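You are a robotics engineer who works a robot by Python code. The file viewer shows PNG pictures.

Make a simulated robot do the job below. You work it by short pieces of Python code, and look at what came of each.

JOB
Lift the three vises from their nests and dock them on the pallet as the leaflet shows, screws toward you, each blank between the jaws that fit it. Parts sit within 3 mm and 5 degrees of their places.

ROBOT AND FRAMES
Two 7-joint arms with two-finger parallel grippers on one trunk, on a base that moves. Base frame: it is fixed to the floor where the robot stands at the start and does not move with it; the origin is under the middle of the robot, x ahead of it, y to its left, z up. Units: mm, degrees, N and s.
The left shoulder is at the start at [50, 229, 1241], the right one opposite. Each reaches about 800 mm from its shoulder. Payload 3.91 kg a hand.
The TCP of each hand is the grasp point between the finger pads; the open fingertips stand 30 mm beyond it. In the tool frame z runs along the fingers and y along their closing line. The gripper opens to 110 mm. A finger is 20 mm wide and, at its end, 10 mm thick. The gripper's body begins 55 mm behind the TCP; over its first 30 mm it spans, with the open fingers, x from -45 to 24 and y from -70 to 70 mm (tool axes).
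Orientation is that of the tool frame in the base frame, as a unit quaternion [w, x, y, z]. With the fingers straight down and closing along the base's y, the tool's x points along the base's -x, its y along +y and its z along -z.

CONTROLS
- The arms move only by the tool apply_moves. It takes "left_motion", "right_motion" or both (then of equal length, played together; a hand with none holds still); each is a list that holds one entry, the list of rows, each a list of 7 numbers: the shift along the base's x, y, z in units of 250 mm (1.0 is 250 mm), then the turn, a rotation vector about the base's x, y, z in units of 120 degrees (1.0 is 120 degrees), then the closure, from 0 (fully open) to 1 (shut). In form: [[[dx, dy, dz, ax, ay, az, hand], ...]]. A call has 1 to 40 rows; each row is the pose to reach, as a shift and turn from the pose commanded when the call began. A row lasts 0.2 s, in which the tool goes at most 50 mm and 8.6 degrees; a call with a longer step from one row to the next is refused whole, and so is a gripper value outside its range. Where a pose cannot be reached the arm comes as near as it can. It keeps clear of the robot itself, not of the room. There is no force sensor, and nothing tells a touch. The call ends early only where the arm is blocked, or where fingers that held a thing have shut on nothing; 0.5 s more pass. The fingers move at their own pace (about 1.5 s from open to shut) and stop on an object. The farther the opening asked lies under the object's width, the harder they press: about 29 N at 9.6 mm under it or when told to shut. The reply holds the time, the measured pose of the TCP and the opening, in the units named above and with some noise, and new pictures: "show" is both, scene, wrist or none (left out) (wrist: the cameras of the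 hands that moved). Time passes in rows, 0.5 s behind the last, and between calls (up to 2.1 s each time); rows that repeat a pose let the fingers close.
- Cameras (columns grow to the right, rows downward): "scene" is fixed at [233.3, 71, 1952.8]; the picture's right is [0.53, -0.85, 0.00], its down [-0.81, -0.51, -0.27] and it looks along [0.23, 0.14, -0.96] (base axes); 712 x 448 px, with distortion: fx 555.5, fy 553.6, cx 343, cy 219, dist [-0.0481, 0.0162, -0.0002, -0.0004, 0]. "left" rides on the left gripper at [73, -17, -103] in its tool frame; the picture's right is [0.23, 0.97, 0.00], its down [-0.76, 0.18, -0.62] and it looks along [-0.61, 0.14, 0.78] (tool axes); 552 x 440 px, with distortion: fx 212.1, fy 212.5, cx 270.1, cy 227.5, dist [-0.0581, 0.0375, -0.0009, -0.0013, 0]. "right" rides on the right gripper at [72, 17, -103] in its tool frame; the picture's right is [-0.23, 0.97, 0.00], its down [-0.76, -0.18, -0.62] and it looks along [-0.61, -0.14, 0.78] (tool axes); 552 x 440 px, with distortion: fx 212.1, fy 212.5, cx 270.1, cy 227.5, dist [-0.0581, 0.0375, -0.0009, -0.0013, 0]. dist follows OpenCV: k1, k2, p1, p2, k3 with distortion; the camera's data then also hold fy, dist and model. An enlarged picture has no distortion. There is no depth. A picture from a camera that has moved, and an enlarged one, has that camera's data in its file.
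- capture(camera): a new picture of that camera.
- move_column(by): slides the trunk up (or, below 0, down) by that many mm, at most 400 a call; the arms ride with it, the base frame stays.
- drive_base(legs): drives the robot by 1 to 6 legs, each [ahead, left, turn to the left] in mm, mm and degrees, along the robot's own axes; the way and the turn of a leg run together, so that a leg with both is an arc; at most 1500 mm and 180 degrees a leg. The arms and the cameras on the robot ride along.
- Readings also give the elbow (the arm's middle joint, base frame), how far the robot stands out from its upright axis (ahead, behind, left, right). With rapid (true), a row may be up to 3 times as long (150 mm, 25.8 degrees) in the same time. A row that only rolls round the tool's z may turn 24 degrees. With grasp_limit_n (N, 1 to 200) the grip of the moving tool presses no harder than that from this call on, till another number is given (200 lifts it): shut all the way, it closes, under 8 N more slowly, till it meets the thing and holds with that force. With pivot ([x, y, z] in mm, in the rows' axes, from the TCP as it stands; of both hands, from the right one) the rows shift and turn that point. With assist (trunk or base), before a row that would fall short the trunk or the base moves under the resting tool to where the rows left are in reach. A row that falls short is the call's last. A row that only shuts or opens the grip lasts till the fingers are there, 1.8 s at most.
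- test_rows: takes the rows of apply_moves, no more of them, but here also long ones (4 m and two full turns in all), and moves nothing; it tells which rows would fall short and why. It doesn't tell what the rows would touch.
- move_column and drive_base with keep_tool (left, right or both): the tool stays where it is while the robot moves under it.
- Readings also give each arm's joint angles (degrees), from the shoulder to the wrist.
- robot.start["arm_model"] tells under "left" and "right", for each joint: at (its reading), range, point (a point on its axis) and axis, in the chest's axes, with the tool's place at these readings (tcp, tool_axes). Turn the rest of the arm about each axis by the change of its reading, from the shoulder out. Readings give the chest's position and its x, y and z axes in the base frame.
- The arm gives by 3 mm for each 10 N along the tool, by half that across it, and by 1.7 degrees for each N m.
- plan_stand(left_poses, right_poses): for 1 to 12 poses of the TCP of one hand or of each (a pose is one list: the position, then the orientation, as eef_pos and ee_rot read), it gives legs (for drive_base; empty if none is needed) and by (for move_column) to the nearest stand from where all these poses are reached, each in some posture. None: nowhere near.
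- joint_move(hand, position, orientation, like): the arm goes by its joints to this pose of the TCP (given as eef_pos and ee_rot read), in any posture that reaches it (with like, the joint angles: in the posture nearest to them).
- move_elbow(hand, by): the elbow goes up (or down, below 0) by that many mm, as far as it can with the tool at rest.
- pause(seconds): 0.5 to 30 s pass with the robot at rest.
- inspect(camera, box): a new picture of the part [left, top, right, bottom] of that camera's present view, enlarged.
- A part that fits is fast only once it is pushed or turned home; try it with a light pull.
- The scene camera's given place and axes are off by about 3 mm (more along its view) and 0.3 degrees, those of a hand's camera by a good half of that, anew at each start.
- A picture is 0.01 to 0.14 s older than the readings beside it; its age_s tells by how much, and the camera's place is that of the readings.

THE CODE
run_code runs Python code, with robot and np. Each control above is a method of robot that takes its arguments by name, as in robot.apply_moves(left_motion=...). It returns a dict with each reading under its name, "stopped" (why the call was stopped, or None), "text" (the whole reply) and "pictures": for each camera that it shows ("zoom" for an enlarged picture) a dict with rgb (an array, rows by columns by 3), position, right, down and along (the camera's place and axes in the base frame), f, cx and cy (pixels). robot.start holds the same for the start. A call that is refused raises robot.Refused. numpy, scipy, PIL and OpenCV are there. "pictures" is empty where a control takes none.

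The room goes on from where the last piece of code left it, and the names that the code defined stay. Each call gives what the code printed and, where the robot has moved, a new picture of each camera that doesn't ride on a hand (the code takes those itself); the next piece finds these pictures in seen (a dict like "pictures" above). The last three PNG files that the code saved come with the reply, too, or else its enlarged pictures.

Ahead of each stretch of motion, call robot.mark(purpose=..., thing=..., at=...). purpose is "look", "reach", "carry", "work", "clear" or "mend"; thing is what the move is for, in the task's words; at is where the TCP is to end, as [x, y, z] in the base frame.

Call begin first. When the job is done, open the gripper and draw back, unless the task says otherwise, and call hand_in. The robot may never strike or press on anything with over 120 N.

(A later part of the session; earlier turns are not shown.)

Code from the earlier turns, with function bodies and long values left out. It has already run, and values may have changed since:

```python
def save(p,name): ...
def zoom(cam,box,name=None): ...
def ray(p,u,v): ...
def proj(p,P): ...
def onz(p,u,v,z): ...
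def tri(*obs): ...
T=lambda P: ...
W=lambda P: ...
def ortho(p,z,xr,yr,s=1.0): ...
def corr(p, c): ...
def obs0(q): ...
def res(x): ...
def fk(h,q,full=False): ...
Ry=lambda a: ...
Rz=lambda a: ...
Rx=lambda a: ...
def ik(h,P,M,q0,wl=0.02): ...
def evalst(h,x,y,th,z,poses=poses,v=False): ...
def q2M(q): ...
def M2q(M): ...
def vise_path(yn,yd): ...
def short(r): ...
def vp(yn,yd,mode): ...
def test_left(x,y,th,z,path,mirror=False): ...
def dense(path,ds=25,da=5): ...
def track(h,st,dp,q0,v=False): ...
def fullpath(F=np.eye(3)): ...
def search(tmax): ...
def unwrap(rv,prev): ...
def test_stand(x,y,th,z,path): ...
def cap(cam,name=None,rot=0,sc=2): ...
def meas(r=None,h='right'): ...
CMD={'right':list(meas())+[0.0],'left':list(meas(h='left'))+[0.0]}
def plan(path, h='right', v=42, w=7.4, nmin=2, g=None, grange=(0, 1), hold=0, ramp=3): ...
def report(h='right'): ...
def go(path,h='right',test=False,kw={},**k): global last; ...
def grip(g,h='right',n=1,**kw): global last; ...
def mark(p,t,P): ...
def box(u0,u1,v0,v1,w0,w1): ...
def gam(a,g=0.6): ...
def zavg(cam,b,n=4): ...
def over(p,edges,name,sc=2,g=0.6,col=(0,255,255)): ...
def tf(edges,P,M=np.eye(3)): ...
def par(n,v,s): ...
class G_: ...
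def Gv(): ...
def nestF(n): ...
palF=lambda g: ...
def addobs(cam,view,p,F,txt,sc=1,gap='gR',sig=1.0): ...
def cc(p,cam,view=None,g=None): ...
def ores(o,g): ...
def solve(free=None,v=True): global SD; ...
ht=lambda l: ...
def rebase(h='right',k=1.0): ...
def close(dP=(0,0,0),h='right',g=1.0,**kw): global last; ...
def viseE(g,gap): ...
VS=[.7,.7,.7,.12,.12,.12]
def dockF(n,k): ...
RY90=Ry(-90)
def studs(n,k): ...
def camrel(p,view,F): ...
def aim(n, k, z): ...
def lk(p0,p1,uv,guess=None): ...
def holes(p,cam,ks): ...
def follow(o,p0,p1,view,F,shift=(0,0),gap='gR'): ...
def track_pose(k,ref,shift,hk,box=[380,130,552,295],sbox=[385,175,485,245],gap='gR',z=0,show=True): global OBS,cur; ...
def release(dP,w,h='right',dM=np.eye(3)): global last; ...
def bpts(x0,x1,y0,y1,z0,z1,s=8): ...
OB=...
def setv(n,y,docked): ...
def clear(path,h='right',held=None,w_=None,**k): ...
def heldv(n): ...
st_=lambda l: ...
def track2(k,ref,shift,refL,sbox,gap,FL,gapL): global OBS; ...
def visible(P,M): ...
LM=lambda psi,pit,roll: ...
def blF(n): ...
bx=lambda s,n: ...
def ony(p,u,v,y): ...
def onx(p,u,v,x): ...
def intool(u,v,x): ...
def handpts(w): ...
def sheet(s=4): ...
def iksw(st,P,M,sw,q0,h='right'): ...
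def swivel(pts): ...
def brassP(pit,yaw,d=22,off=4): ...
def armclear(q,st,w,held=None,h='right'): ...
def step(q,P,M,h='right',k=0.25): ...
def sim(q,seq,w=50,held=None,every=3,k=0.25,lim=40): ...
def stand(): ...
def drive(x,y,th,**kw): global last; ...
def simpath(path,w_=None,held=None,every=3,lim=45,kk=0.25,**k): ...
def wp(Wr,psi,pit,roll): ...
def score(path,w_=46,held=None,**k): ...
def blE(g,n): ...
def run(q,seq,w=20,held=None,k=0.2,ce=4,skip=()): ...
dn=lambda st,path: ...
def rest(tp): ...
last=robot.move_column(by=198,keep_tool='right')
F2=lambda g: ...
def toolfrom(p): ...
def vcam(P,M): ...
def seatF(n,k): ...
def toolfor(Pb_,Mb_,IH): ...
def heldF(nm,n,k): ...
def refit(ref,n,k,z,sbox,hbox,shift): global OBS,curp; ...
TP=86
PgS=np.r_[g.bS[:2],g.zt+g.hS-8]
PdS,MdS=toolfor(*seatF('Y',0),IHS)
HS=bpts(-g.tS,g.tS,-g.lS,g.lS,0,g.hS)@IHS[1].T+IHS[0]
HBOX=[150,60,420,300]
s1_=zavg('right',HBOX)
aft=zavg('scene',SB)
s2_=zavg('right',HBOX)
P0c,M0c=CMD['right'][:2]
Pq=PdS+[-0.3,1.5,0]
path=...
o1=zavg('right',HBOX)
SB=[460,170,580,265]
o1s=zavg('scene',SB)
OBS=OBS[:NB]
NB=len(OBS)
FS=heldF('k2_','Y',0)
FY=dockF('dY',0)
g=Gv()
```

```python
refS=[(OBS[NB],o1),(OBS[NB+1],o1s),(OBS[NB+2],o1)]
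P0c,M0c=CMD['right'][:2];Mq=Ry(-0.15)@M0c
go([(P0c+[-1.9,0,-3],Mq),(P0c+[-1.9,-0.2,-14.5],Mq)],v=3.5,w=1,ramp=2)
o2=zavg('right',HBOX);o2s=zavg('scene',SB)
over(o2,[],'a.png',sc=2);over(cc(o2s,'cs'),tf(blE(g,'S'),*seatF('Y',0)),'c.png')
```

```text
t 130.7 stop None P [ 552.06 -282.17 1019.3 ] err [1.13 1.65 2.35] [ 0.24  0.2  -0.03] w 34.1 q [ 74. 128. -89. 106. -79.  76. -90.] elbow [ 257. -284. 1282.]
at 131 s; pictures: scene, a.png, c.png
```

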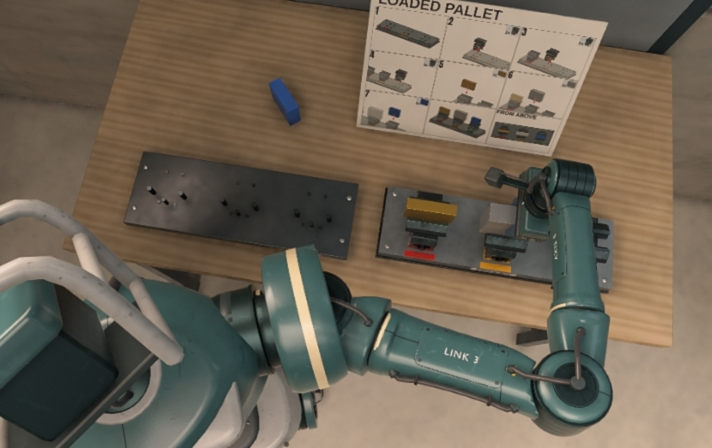

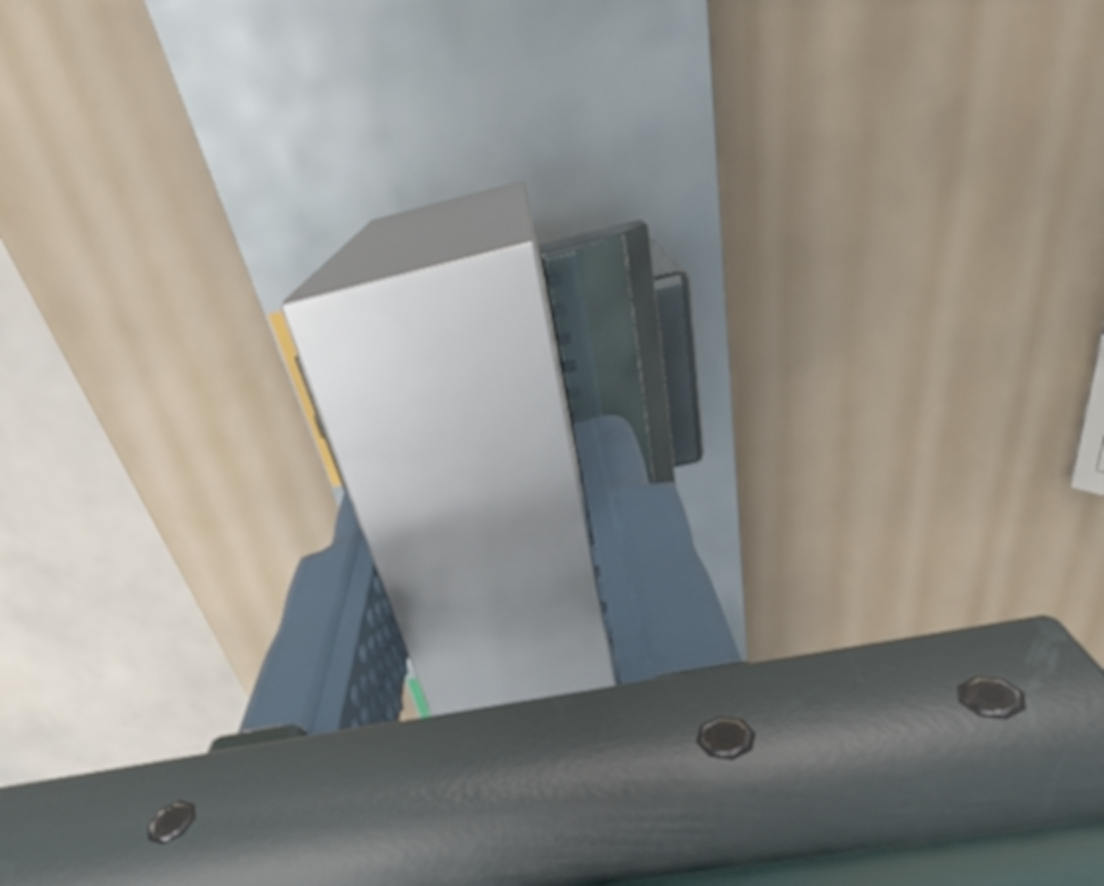

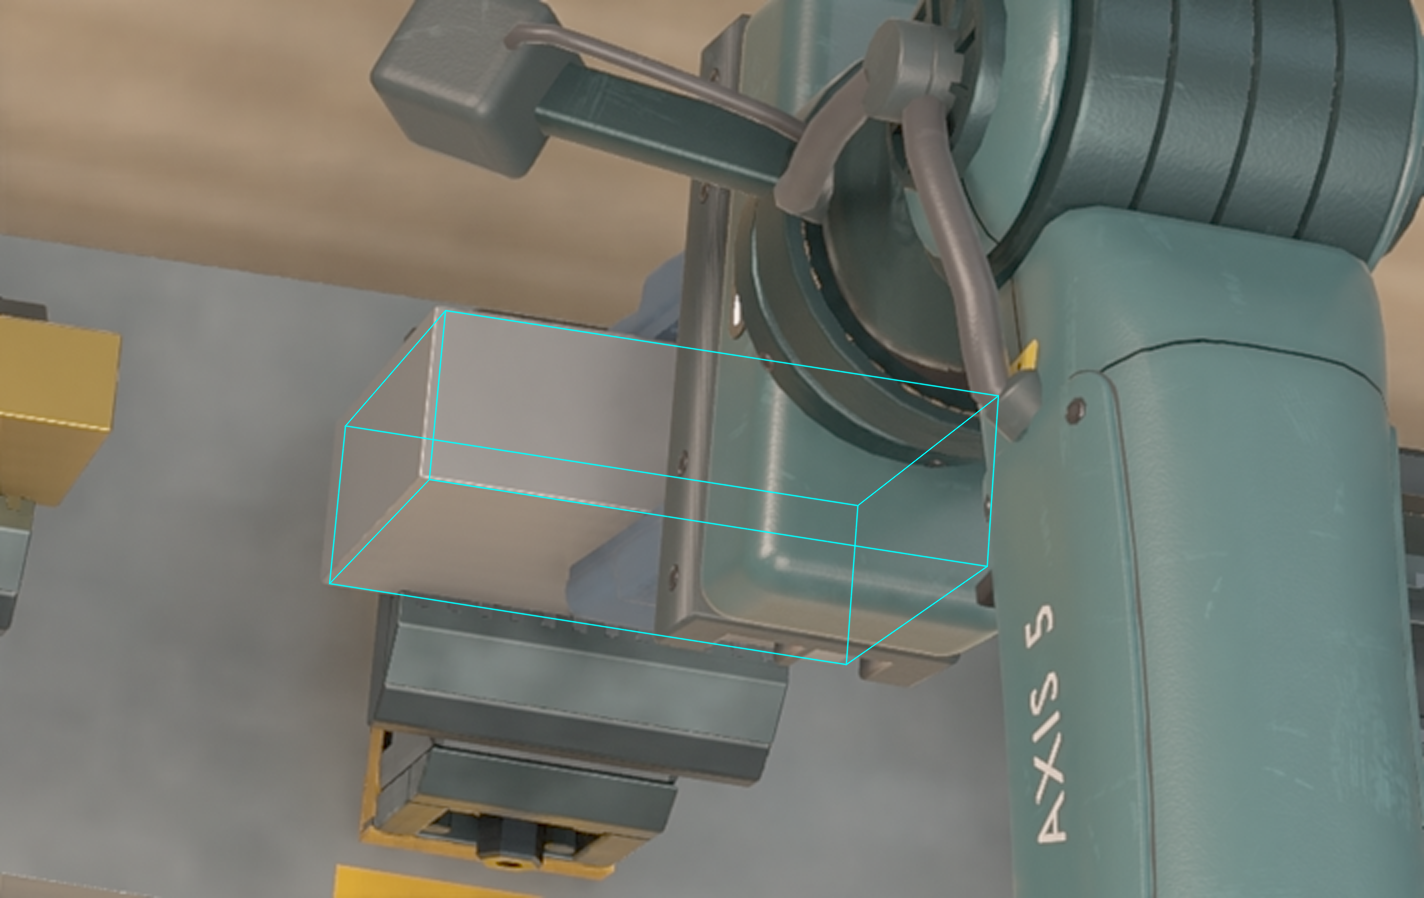

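```python
P0c,M0c=CMD['right'][:2]
go([(P0c+[0,-1.7,1.4],M0c)],v=3,w=1,ramp=1,nmin=1)
o3s=zavg('scene',SB);over(cc(o3s,'cs'),tf(blE(g,'S'),*seatF('Y',0)),'c.png')
```

```text
t 131.2 stop None P [ 551.16 -284.29 1019.  ] err [0.23 1.24 0.65] [0.28 0.35 0.08] w 34.1 q [ 74. 128. -89. 106. -79.  76. -90.] elbow [ 260. -281. 1278.]
at 131 s; pictures: scene, c.png
```

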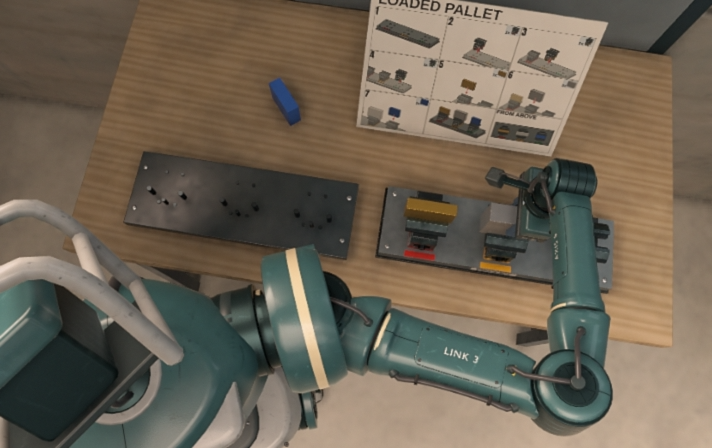

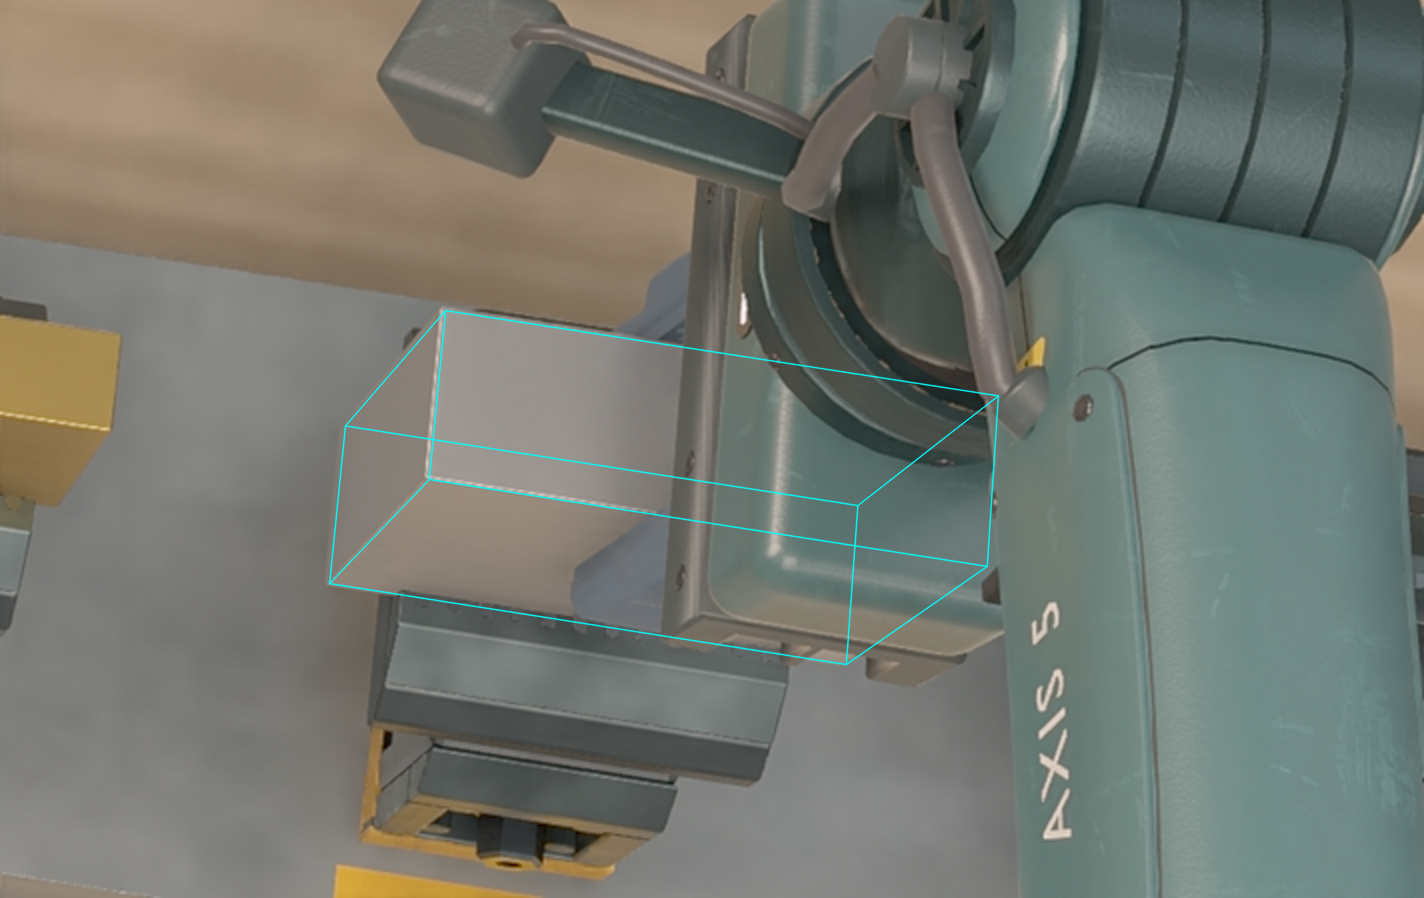

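```python
OBS=OBS[:NB];g=Gv()
mark('clear','grey blank',[553,-285,1080])
grip(1-58/110)
OB['greyD']=(536,570,-337,-233,949,1027)
MgU=LM(90+g.bU[2],TP,0);PgU=np.r_[g.bU[:2],g.zt+g.hU-5]
path=[(CMD['right'][0]+[0,0,58],CMD['right'][1]),([625,-140,1085],LM(78,TP,0)),(PgU+[-22,-50,88],LM(46,TP,0)),(PgU+[0,0,50],MgU),(PgU,MgU)]
qe=simpath(path,w_=56,v=28,w=5,ramp=4,every=2,kk=.15,lim=35)
IHU=(MgU.T@(blF('U')(g)[0]-PgU),MgU.T@blF('U')(g)[1]);PdU,MdU=toolfor(*seatF('G',-1),IHU);print(PdU)
HU=bpts(-g.tU,g.tU,-g.lU,g.lU,0,g.hU)@IHU[1].T+IHU[0]
pathU=[(PgU+[0,0,45],MgU),([705,30,1020],LM(62,TP,0)),([650,-230,1040],MdU),([622,-400,1044],MdU),(PdU+[0,0,33],MdU),(PdU+[0,0,13],MdU)]
print(run(qe,dn(stand(),[(PgU,MgU)]+pathU),w=27,held=HU,k=.15,ce=1))
mark('reach','blue blank',PgU)
go(path,v=28,w=5,ramp=4)
u1=zavg('right',HBOX);over(cc(u1,'cr'),tf(blE(g,'U'),*blF('U')(g)),'a.png')
aft=zavg('scene',SB);over(cc(aft,'cs'),tf(blE(g,'S'),*seatF('Y',0)),'c.png')
```

```text
t 132.0 stop None P [ 550.78 -284.67 1019.  ] err [-0.15  0.85  0.65] [ 0.34  0.26 -0.09] w 57.8 q [ 74. 128. -89. 106. -79.  76. -90.] elbow [ 257. -281. 1280.]
0 [ 551. -286. 1025.] [ 73. 128. -87. 106. -79.  77. -90.] sw -75 el [ 258. -282. 1281.] {'greyD': 9}
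2 [ 551. -286. 1060.] [ 71. 130. -81. 106. -76.  81. -90.] sw -77 el [ 253. -280. 1290.] {'greyD': 9}
4 [ 568. -252. 1082.] [ 69. 127. -74. 109. -74.  84. -81.] sw -79 el [ 268. -281. 1296.] {'greyD': 24}
6 [ 593. -203. 1084.] [ 66. 122. -69. 113. -75.  83. -67.] sw -80 el [ 300. -284. 1295.] {}
8 [ 618. -154. 1085.] [ 63. 114. -63. 115. -76.  84. -53.] sw -82 el [ 339. -284. 1287.] {}
10 [ 642. -104. 1083.] [ 60. 105. -57. 116. -79.  87. -38.] sw -86 el [ 385. -279. 1270.] {}
12 [ 665.  -55. 1074.] [ 58.  94. -53. 115. -84.  90. -24.] sw -91 el [ 435. -264. 1242.] {}
14 [ 688.   -6. 1060.] [ 59.  83. -52. 112. -90.  94. -12.] sw -97 el [ 481. -239. 1210.] {}
16 [ 709.   41. 1042.] [ 60.  72. -54. 108. -96.  96.  -2.] sw -102 el [ 520. -204. 1183.] {}
18 [ 730.   88. 1022.] [  62.   62.  -58.  102. -101.   96.    7.] sw -104 el [ 551. -165. 1164.] {}
20 [751. 134. 999.] [  64.   53.  -61.   94. -106.   95.   13.] sw -106 el [ 574. -123. 1150.] {}
22 [771. 179. 974.] [  66.   44.  -65.   84. -109.   92.   18.] sw -107 el [ 591.  -77. 1140.] {'blue': 29}
24 [775. 188. 930.] [  64.   41.  -68.   80. -111.   86.   18.] sw -105 el [ 590.  -66. 1126.] {'blue': 0}
26 [775. 188. 909.] [  63.   41.  -70.   78. -111.   83.   17.] sw -104 el [ 589.  -64. 1121.] {'table': 29, 'blue': 0}
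[ 553.16 -435.53 1008.7 ]
(array([  65.  ,  119.1 ,  -90.14,   67.94,  -66.43,   76.56, -121.39]), 27, (6, 6), 7, {'table': 0, 'blue': 0, 'Yb': 34, 'Ga': 26, 'Gb': 5, 'greyD': 35})
t 137.9 stop None P [774.59 188.62 909.2 ] err [-0.13  0.69  0.01] [-0.01 -0.15 -0.01] w 57.8 q [  64.   41.  -72.   78. -110.   82.   18.] elbow [ 589.  -64. 1122.]
at 138 s; pictures: scene, a.png, c.png
```

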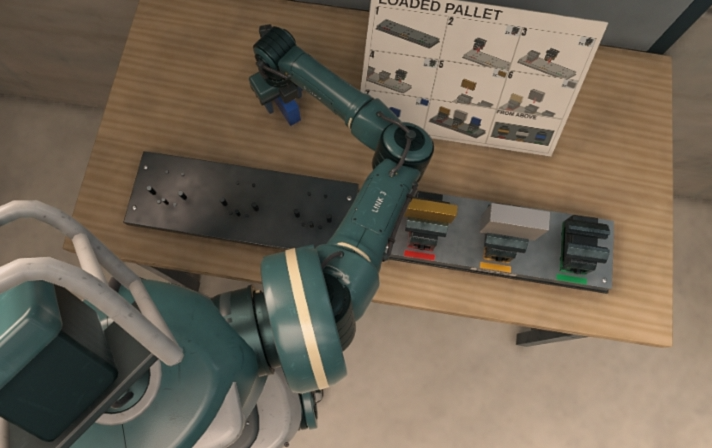

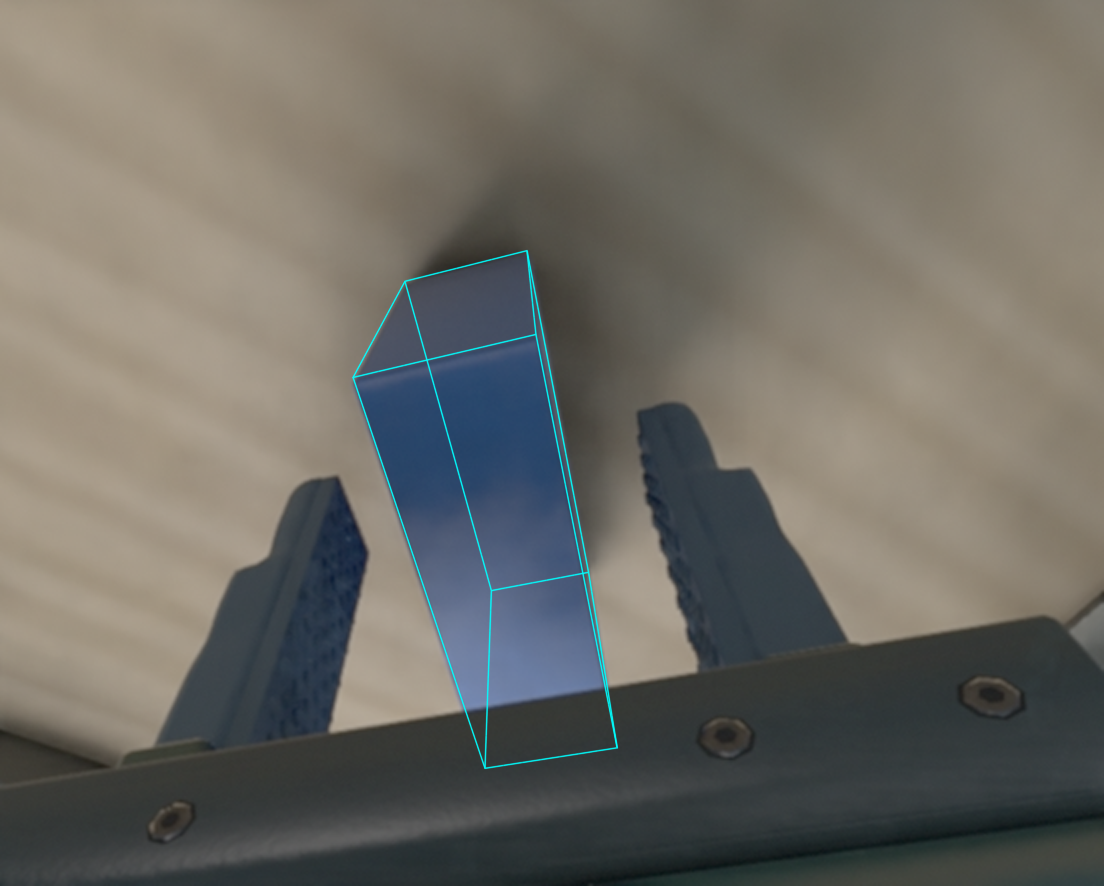

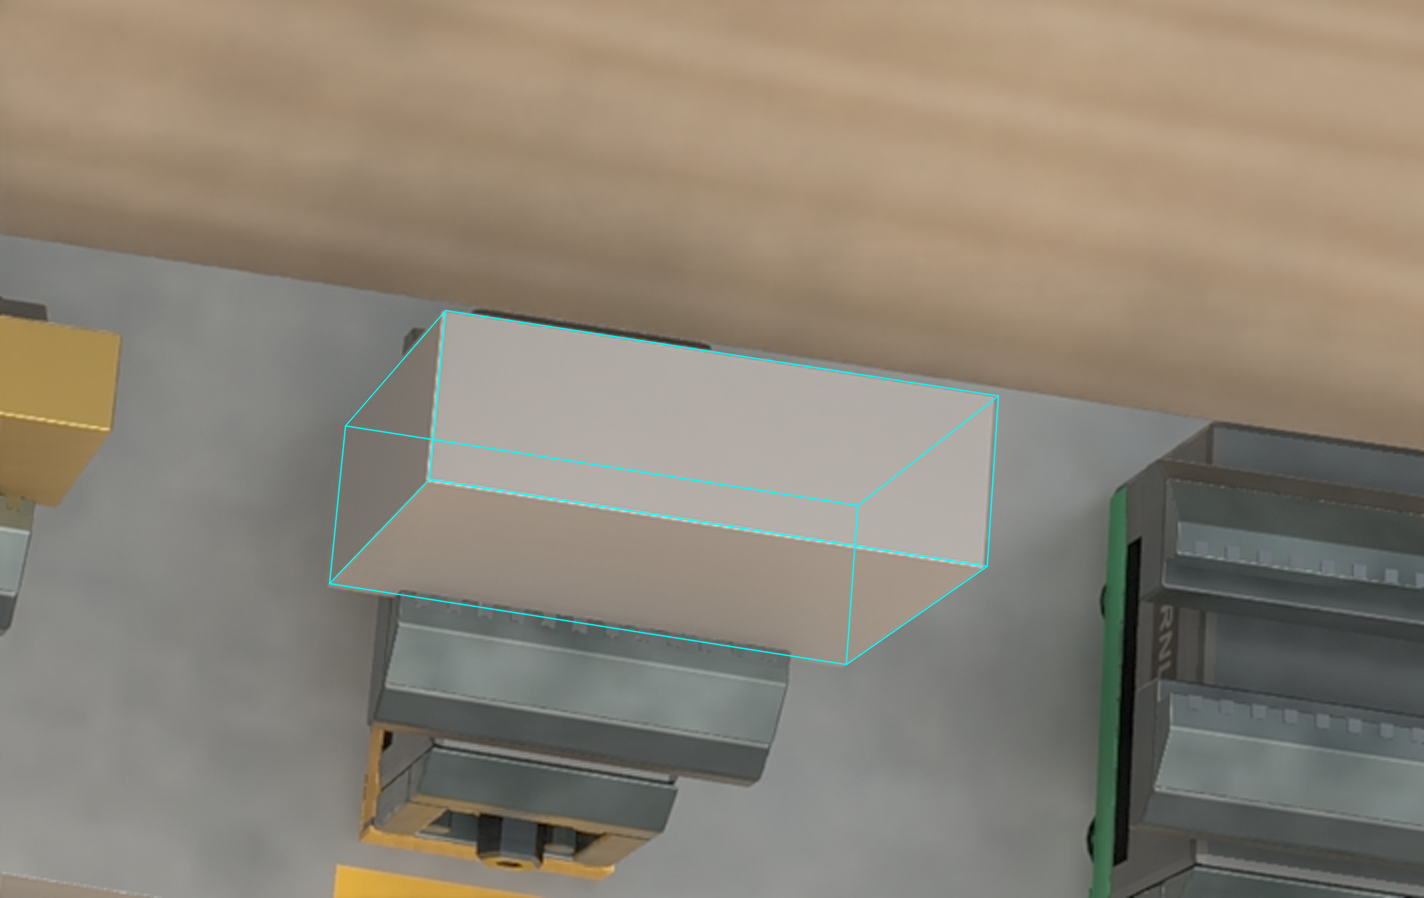

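```python
close()
assert 23<last['right_width']<29
OB.pop('blue')
P0c,M0c=CMD['right'][:2];Pq=PdU+[-2.0,-0.8,0]
path=[(P0c+[0,0,45],M0c),([705,30,1022],LM(62,TP,0)),([655,-230,1042],MdU),([625,-405,1046],MdU),(Pq+[0,0,34],MdU),(Pq+[0,0,12],MdU)]
simpath(path,held=HU,v=30,w=5,ramp=5,every=2,kk=.15,lim=40)
mark('carry','blue blank',Pq)
go(path,v=30,w=5,ramp=5)
u2=zavg('right',HBOX);over(u2,[],'a.png')
SB=[540,185,660,280];u2s=zavg('scene',SB);over(u2s,[],'c.png')
```

```text
t 138.8 stop None P [774.68 188.58 909.7 ] err [-0.04  0.65  0.51] [-0.01 -0.15 -0.01] w 26.6 q [  64.   41.  -72.   78. -110.   82.   18.] elbow [ 589.  -64. 1122.]
0 [775. 188. 915.] [  64.   42.  -72.   79. -110.   83.   18.] sw -102 el [ 591.  -65. 1127.] {'table': 5}
2 [775. 188. 944.] [  68.   43.  -72.   81. -108.   86.   19.] sw -102 el [ 595.  -68. 1141.] {'table': 34}
4 [762. 164. 984.] [  70.   49.  -71.   88. -104.   90.   17.] sw -102 el [ 589.  -97. 1160.] {}
6 [ 739.  114. 1004.] [  71.   59.  -71.   98. -100.   90.   10.] sw -99 el [ 566. -147. 1176.] {}
8 [ 716.   62. 1017.] [ 70.  70. -70. 106. -96.  89.   0.] sw -96 el [ 533. -192. 1192.] {}
10 [ 699.    7. 1025.] [ 70.  80. -70. 110. -92.  87. -13.] sw -93 el [ 494. -229. 1209.] {}
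12 [ 686.  -49. 1031.] [ 69.  90. -70. 110. -88.  85. -29.] sw -89 el [ 452. -255. 1227.] {}
14 [ 676. -106. 1036.] [ 68.  98. -71. 108. -85.  84. -47.] sw -86 el [ 415. -271. 1243.] {}
16 [ 666. -163. 1039.] [ 67. 104. -72. 104. -82.  83. -64.] sw -83 el [ 384. -279. 1256.] {}
18 [ 657. -221. 1042.] [ 66. 109. -74.  98. -79.  82. -77.] sw -80 el [ 362. -283. 1266.] {}
20 [ 648. -278. 1043.] [ 66. 112. -75.  90. -77.  82. -88.] sw -78 el [ 350. -284. 1271.] {}
22 [ 642. -336. 1045.] [  65.  111.  -77.   79.  -75.   83. -100.] sw -77 el [ 351. -284. 1272.] {}
24 [ 630. -393. 1046.] [  64.  110.  -78.   66.  -73.   84. -111.] sw -75 el [ 358. -283. 1269.] {'Gb': 37}
26 [ 586. -426. 1045.] [  65.  115.  -83.   65.  -70.   83. -118.] sw -71 el [ 331. -285. 1278.] {'Gb': 28}
28 [ 551. -436. 1038.] [  66.  120.  -87.   68.  -68.   80. -121.] sw -68 el [ 306. -285. 1284.] {'Gb': 21}
30 [ 551. -436. 1021.] [  66.  119.  -91.   68.  -67.   77. -122.] sw -66 el [ 309. -285. 1281.] {'Ga': 25, 'Gb': 4}
t 145.3 stop None P [ 551.63 -434.14 1021.8 ] err [0.47 2.19 1.1 ] [ 0.13 -0.01 -0.25] w 26.6 q [  67.  120.  -91.   68.  -68.   77. -121.] elbow [ 307. -283. 1278.]
at 145 s; pictures: scene, a.png, c.png
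```

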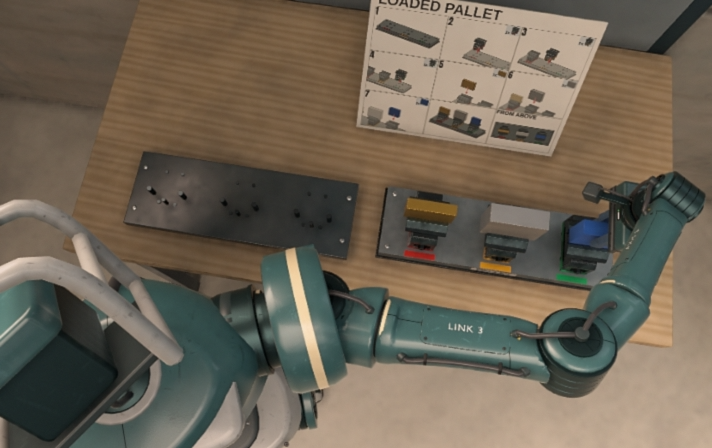

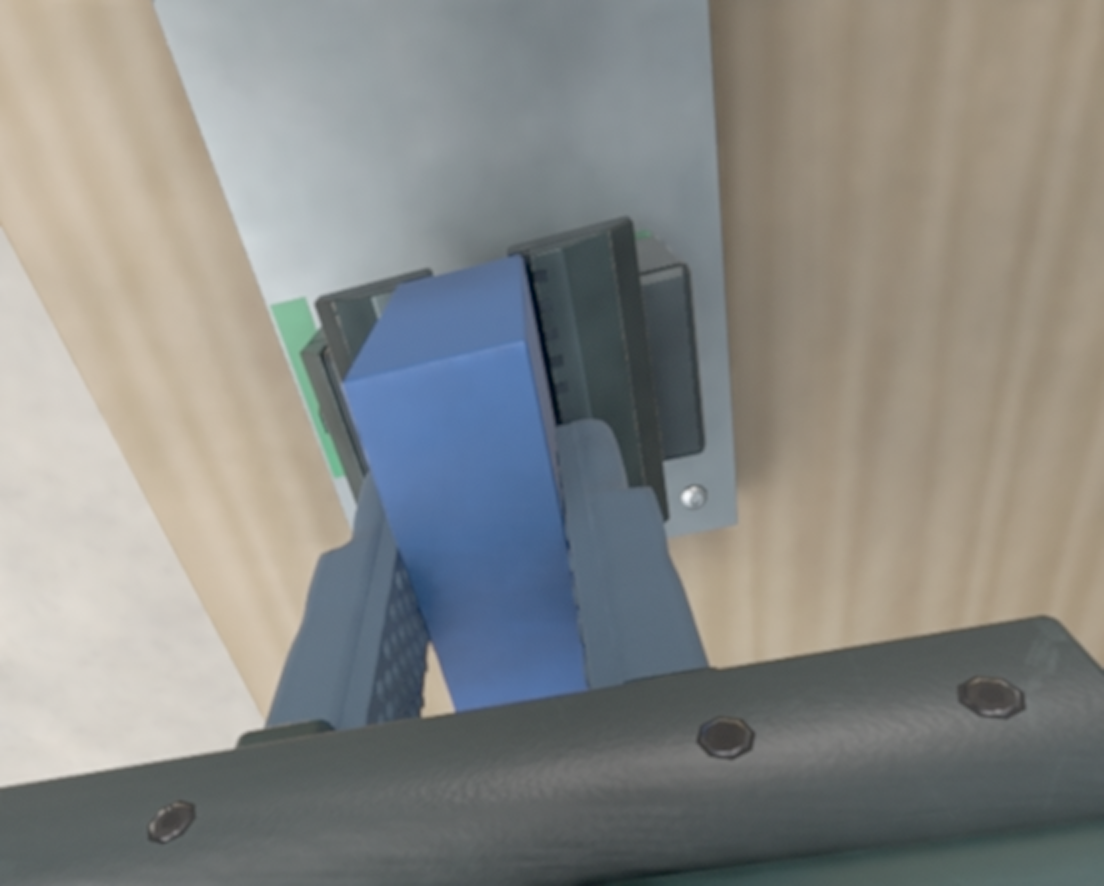

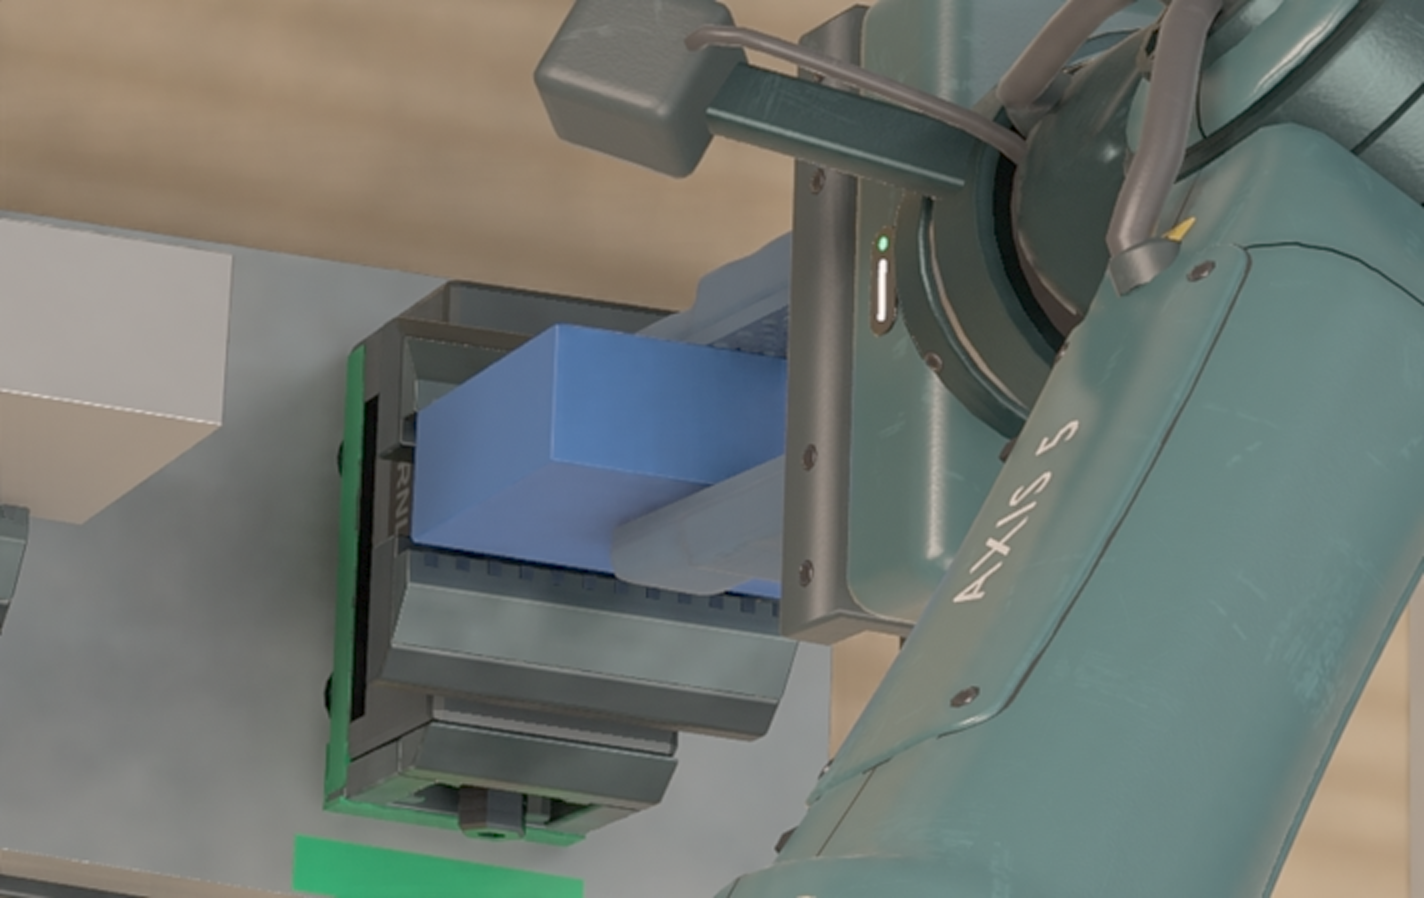

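```python
OBS=OBS[:NB]
par('k3_',[0,0,13,0,0,0],[10,10,10,.3,.3,.5]);par('vr14',np.zeros(6),VS)
FU=heldF('k3_','G',-1);FG=dockF('dG',-1)
addobs('cr','vr14',u2,FU,bx('343,383:-t,l,h;525,340:t,l,h;398,285:-t,l,0;522,254:t,l,0','U'),sc=2)
addobs('cs',None,u2s,FU,bx('556,323:t,l,h;552,459:-t,l,h;411,542:-t,l,0;417,412:t,l,0','U'),sc=2,sig=.7)
addobs('cr','vr14',u2,FG,'632,217:j1,jw,-g-o;608,230:js,jw,-g-c;315,299:j1,jw,g+o;430,267:j0,jw,g-e;507,248:j0,jw,-g+e',sc=2,gap='gG')
addobs('cr','vr14',u2,palF,'271,305:sx0,sw-pp,0;304,296:sx1,sw-pp,0;333,478:sx0,-sw-pp,0;738,523:pcx,-pcy,0',sc=2)
solve(['k3_','vr14']);g=Gv()
over(cc(u2,'cr','vr14'),tf(blE(g,'U'),*FU(g))+tf(viseE(g,g.gG)[12:],*FG(g)),'a.png')
```

```text
k3_ [-0.81  0.35 13.41  0.18  0.07  0.13] +- [0.33 0.25 0.62 0.17 0.17 0.34]
vr14 [ 0.62 -1.14 -0.69  0.04  0.02  0.04] +- [0.38 0.36 0.55 0.09 0.09 0.11]
rms [1.7, 1.6, 1.0, 1.5, 1.6, 0.3, 0.4, 0.3, 0.7, 1.1, 0.9, 0.9, 0.6, 0.7, 0.5, 0.7, 0.6, 0.3, 0.4, 0.5, 0.5, 0.1, 1.7, 0.6, 0.6, 0.7, 0.5, 0.6, 0.4, 0.7, 0.6, 0.6, 0.9, 0.4, 0.5, 0.3, 0.5, 0.5, 0.6, 0.6]
  outlier 0 (j0,-jw,gR+o) [-4.85  2.27]
  outlier 22 (0,-bw,-L2) [2.92 5.13]
  outlier 22 (bt,-bw,-L2) [2.16 2.88]
at 145 s; pictures: a.png
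```

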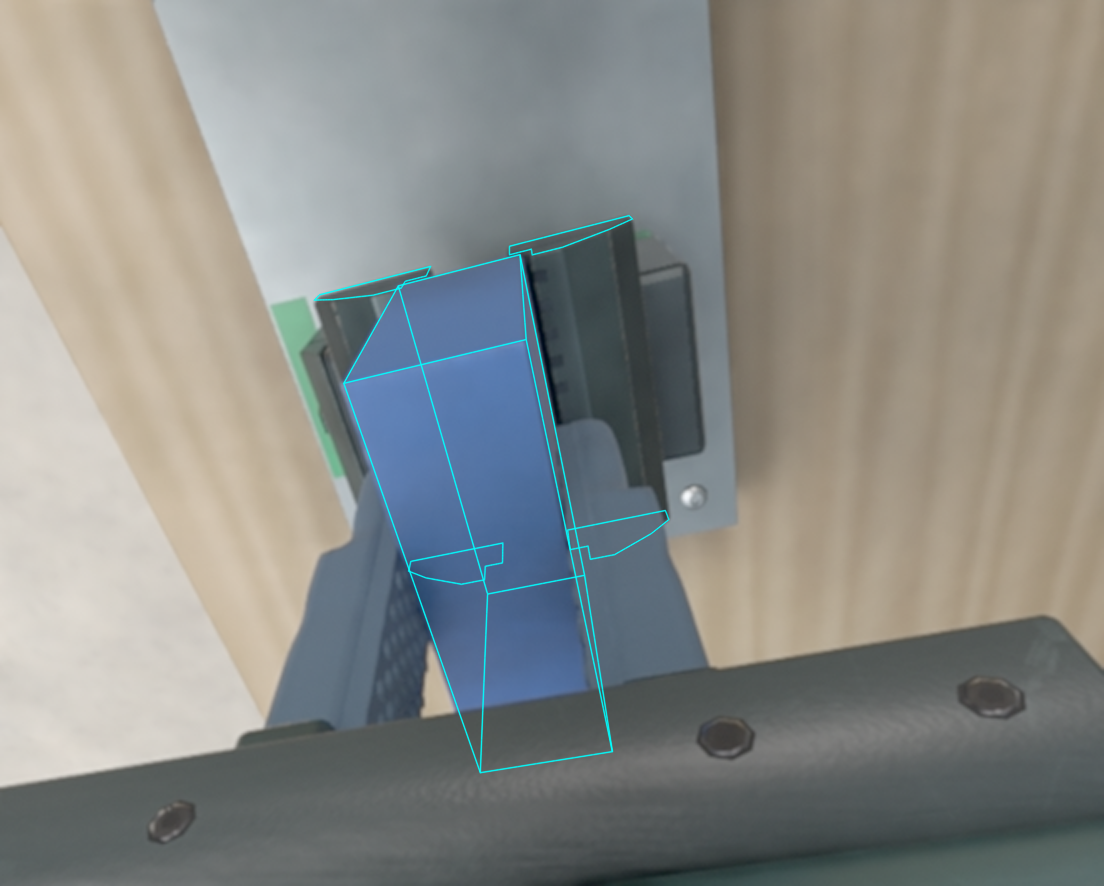

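```python
P0c,M0c=CMD['right'][:2]
go([(P0c+[0.8,-0.6,-3.5],M0c),(P0c+[0.8,-1.1,-14.5],M0c)],v=3.5,w=1,ramp=2)
u3=zavg('right',HBOX);u3s=zavg('scene',SB)
over(u3,[],'a.png',sc=2);over(cc(u3s,'cs'),tf(blE(g,'U'),*seatF('G',-1)),'c.png')
```

```text
t 146.9 stop None P [ 551.72 -436.24 1009.6 ] err [-0.24  1.19  3.4 ] [ 0.04 -0.08 -0.26] w 26.6 q [  68.  118.  -93.   67.  -67.   76. -122.] elbow [ 312. -287. 1276.]
at 147 s; pictures: scene, a.png, c.png
```

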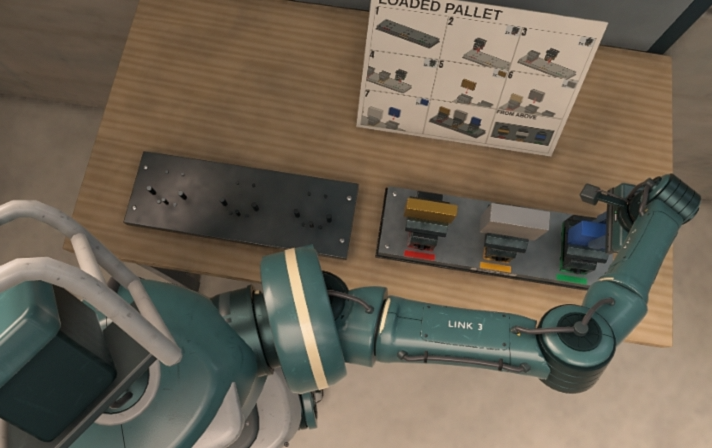

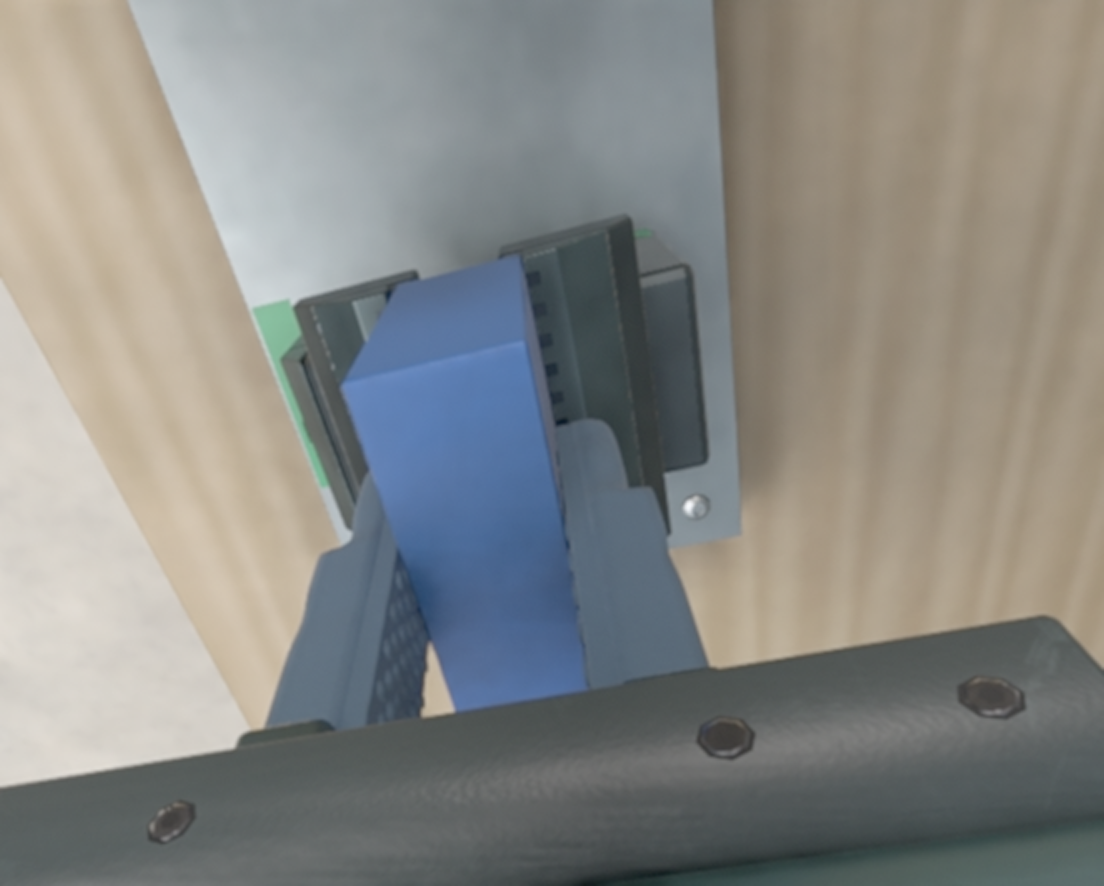

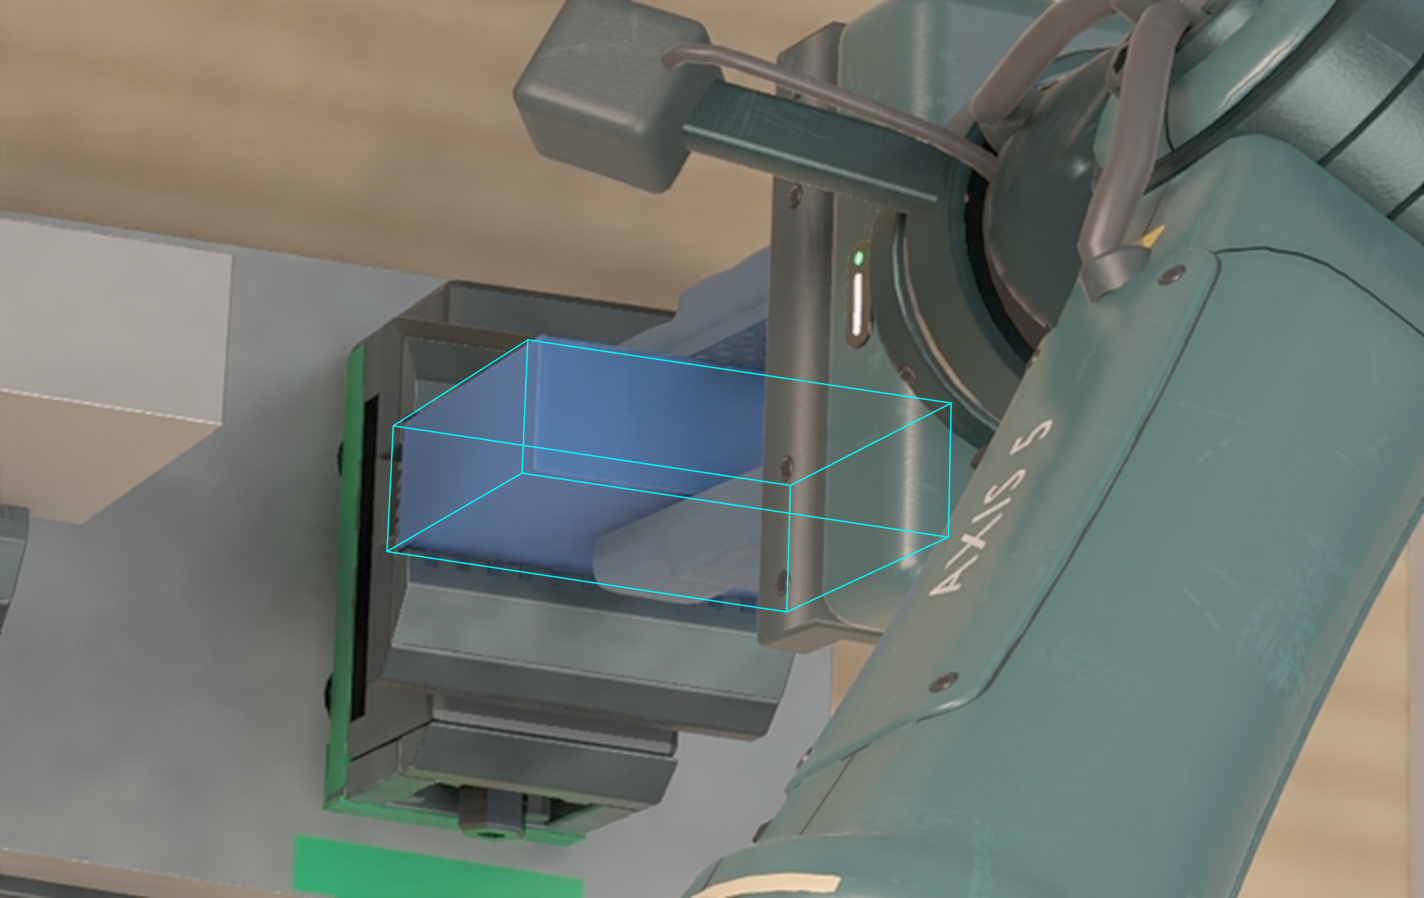

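```python
OBS=OBS[:NB]
par('k3_',[0,0,0,0,0,0],[10,10,10,.3,.3,.5]);par('vr14',np.zeros(6),VS)
addobs('cr','vr14',u3,FU,bx('341,387:-t,l,h;524,340:t,l,h;398,285:-t,l,0;521,254:t,l,0','U'),sc=2)
addobs('cs',None,u3s,FU,bx('540,335:t,l,h;535,470:-t,l,h;398,549:-t,l,0;404,423:t,l,0','U'),sc=2,sig=.7)
addobs('cr','vr14',u3,FG,'631,214:j1,jw,-g-o;605,229:js,jw,-g-c;293,304:j1,jw,g+o;417,269:j0,jw,g-e;497,249:j0,jw,-g+e',sc=2,gap='gG')
addobs('cr','vr14',u3,palF,'253,309:sx0,sw-pp,0;289,299:sx1,sw-pp,0;320,488:sx0,-sw-pp,0;742,535:pcx,-pcy,0',sc=2)
solve(['k3_','vr14'])
```

```text
k3_ [ 0.71 -1.77  1.14  0.11  0.    0.21] +- [0.32 0.25 0.6  0.16 0.17 0.34]
vr14 [ 0.2  -0.26 -0.82  0.   -0.04  0.03] +- [0.36 0.34 0.53 0.09 0.09 0.1 ]
rms [1.7, 1.6, 1.0, 1.5, 1.6, 0.3, 0.4, 0.3, 0.7, 1.1, 0.9, 0.9, 0.6, 0.7, 0.5, 0.7, 0.6, 0.3, 0.4, 0.5, 0.5, 0.1, 1.7, 0.6, 0.6, 0.7, 0.5, 0.6, 0.4, 0.7, 0.6, 0.6, 0.9, 0.4, 0.5, 0.3, 0.5, 0.3, 0.9, 0.6]
  outlier 0 (j0,-jw,gR+o) [-4.85  2.27]
  outlier 22 (0,-bw,-L2) [2.92 5.13]
  outlier 22 (bt,-bw,-L2) [2.16 2.88]
at 147 s; pictures: none, as the robot has not moved
```

```python
P0c,M0c=CMD['right'][:2]
go([(P0c+[-0.3,1.5,1.6],M0c)],v=3,w=1,ramp=1,nmin=1)
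u4s=zavg('scene',SB);over(cc(u4s,'cs'),tf(blE(g,'U'),*seatF('G',-1)),'c.png')
```

```text
t 147.4 stop None P [ 551.6  -435.76 1009.6 ] err [-0.06  0.17  1.8 ] [ 0.04 -0.08 -0.26] w 26.6 q [  68.  119.  -93.   68.  -68.   76. -121.] elbow [ 312. -284. 1278.]
at 147 s; pictures: scene, c.png
```

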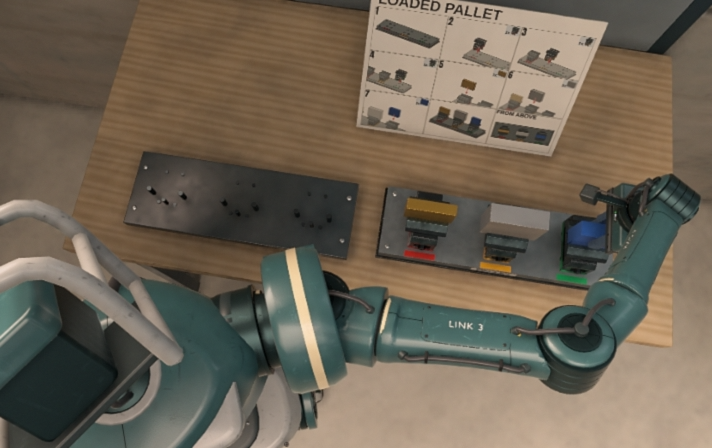

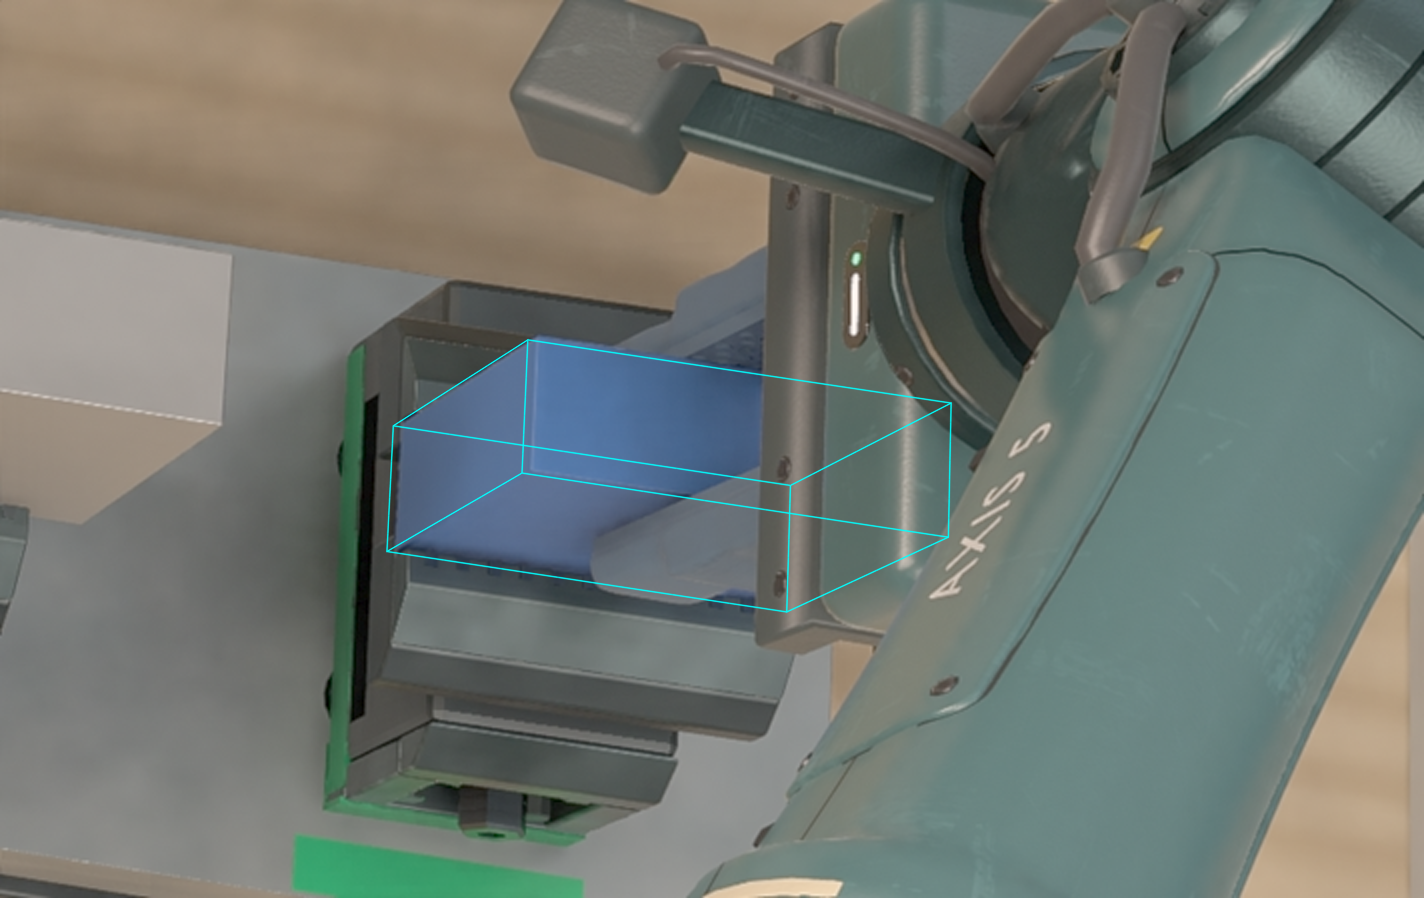

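```python
OBS=OBS[:NB]
Pf=np.array([440,-440,1125.])
mark('clear','blue blank',Pf)
grip(1-60/110)
P0c,M0c=CMD['right'][:2]
go([(P0c+[0,0,62],M0c),(Pf,M0c)],v=24,w=5,ramp=4,g=0.0,grange=(0,.8))
g=Gv()
z1=zavg('scene',[375,170,495,270],6);z2=zavg('scene',[455,180,575,280],6);z3=zavg('scene',[535,195,655,295],6)
for p_,nm,n,k,gp,fn in((z1,'B','R',1,g.gR,'a.png'),(z2,'S','Y',0,g.gY,'b.png'),(z3,'U','G',-1,g.gG,'c.png')):
    P,M=dockF('zero',k)(g);over(cc(p_,'cs'),tf(blE(g,nm),P+M@[g.js,0,0],M@RY90.T)+tf(viseE(g,gp)[:28],P,M),fn)
```

```text
t 148.2 stop None P [ 552.81 -434.43 1008.9 ] err [1.16 1.51 1.1 ] [ 0.04 -0.08 -0.26] w 59.7 q [  68.  119.  -93.   68.  -68.   76. -121.] elbow [ 312. -285. 1282.]
t 150.9 stop None P [ 440.83 -437.26 1123.1 ] err [ 0.83  2.74 -1.9 ] [ 0.1  -0.19  0.15] w 109.7 q [  66.  140.  -81.   79.  -68.   90. -127.] elbow [ 207. -258. 1324.]
at 151 s; pictures: scene, a.png, b.png, c.png
```

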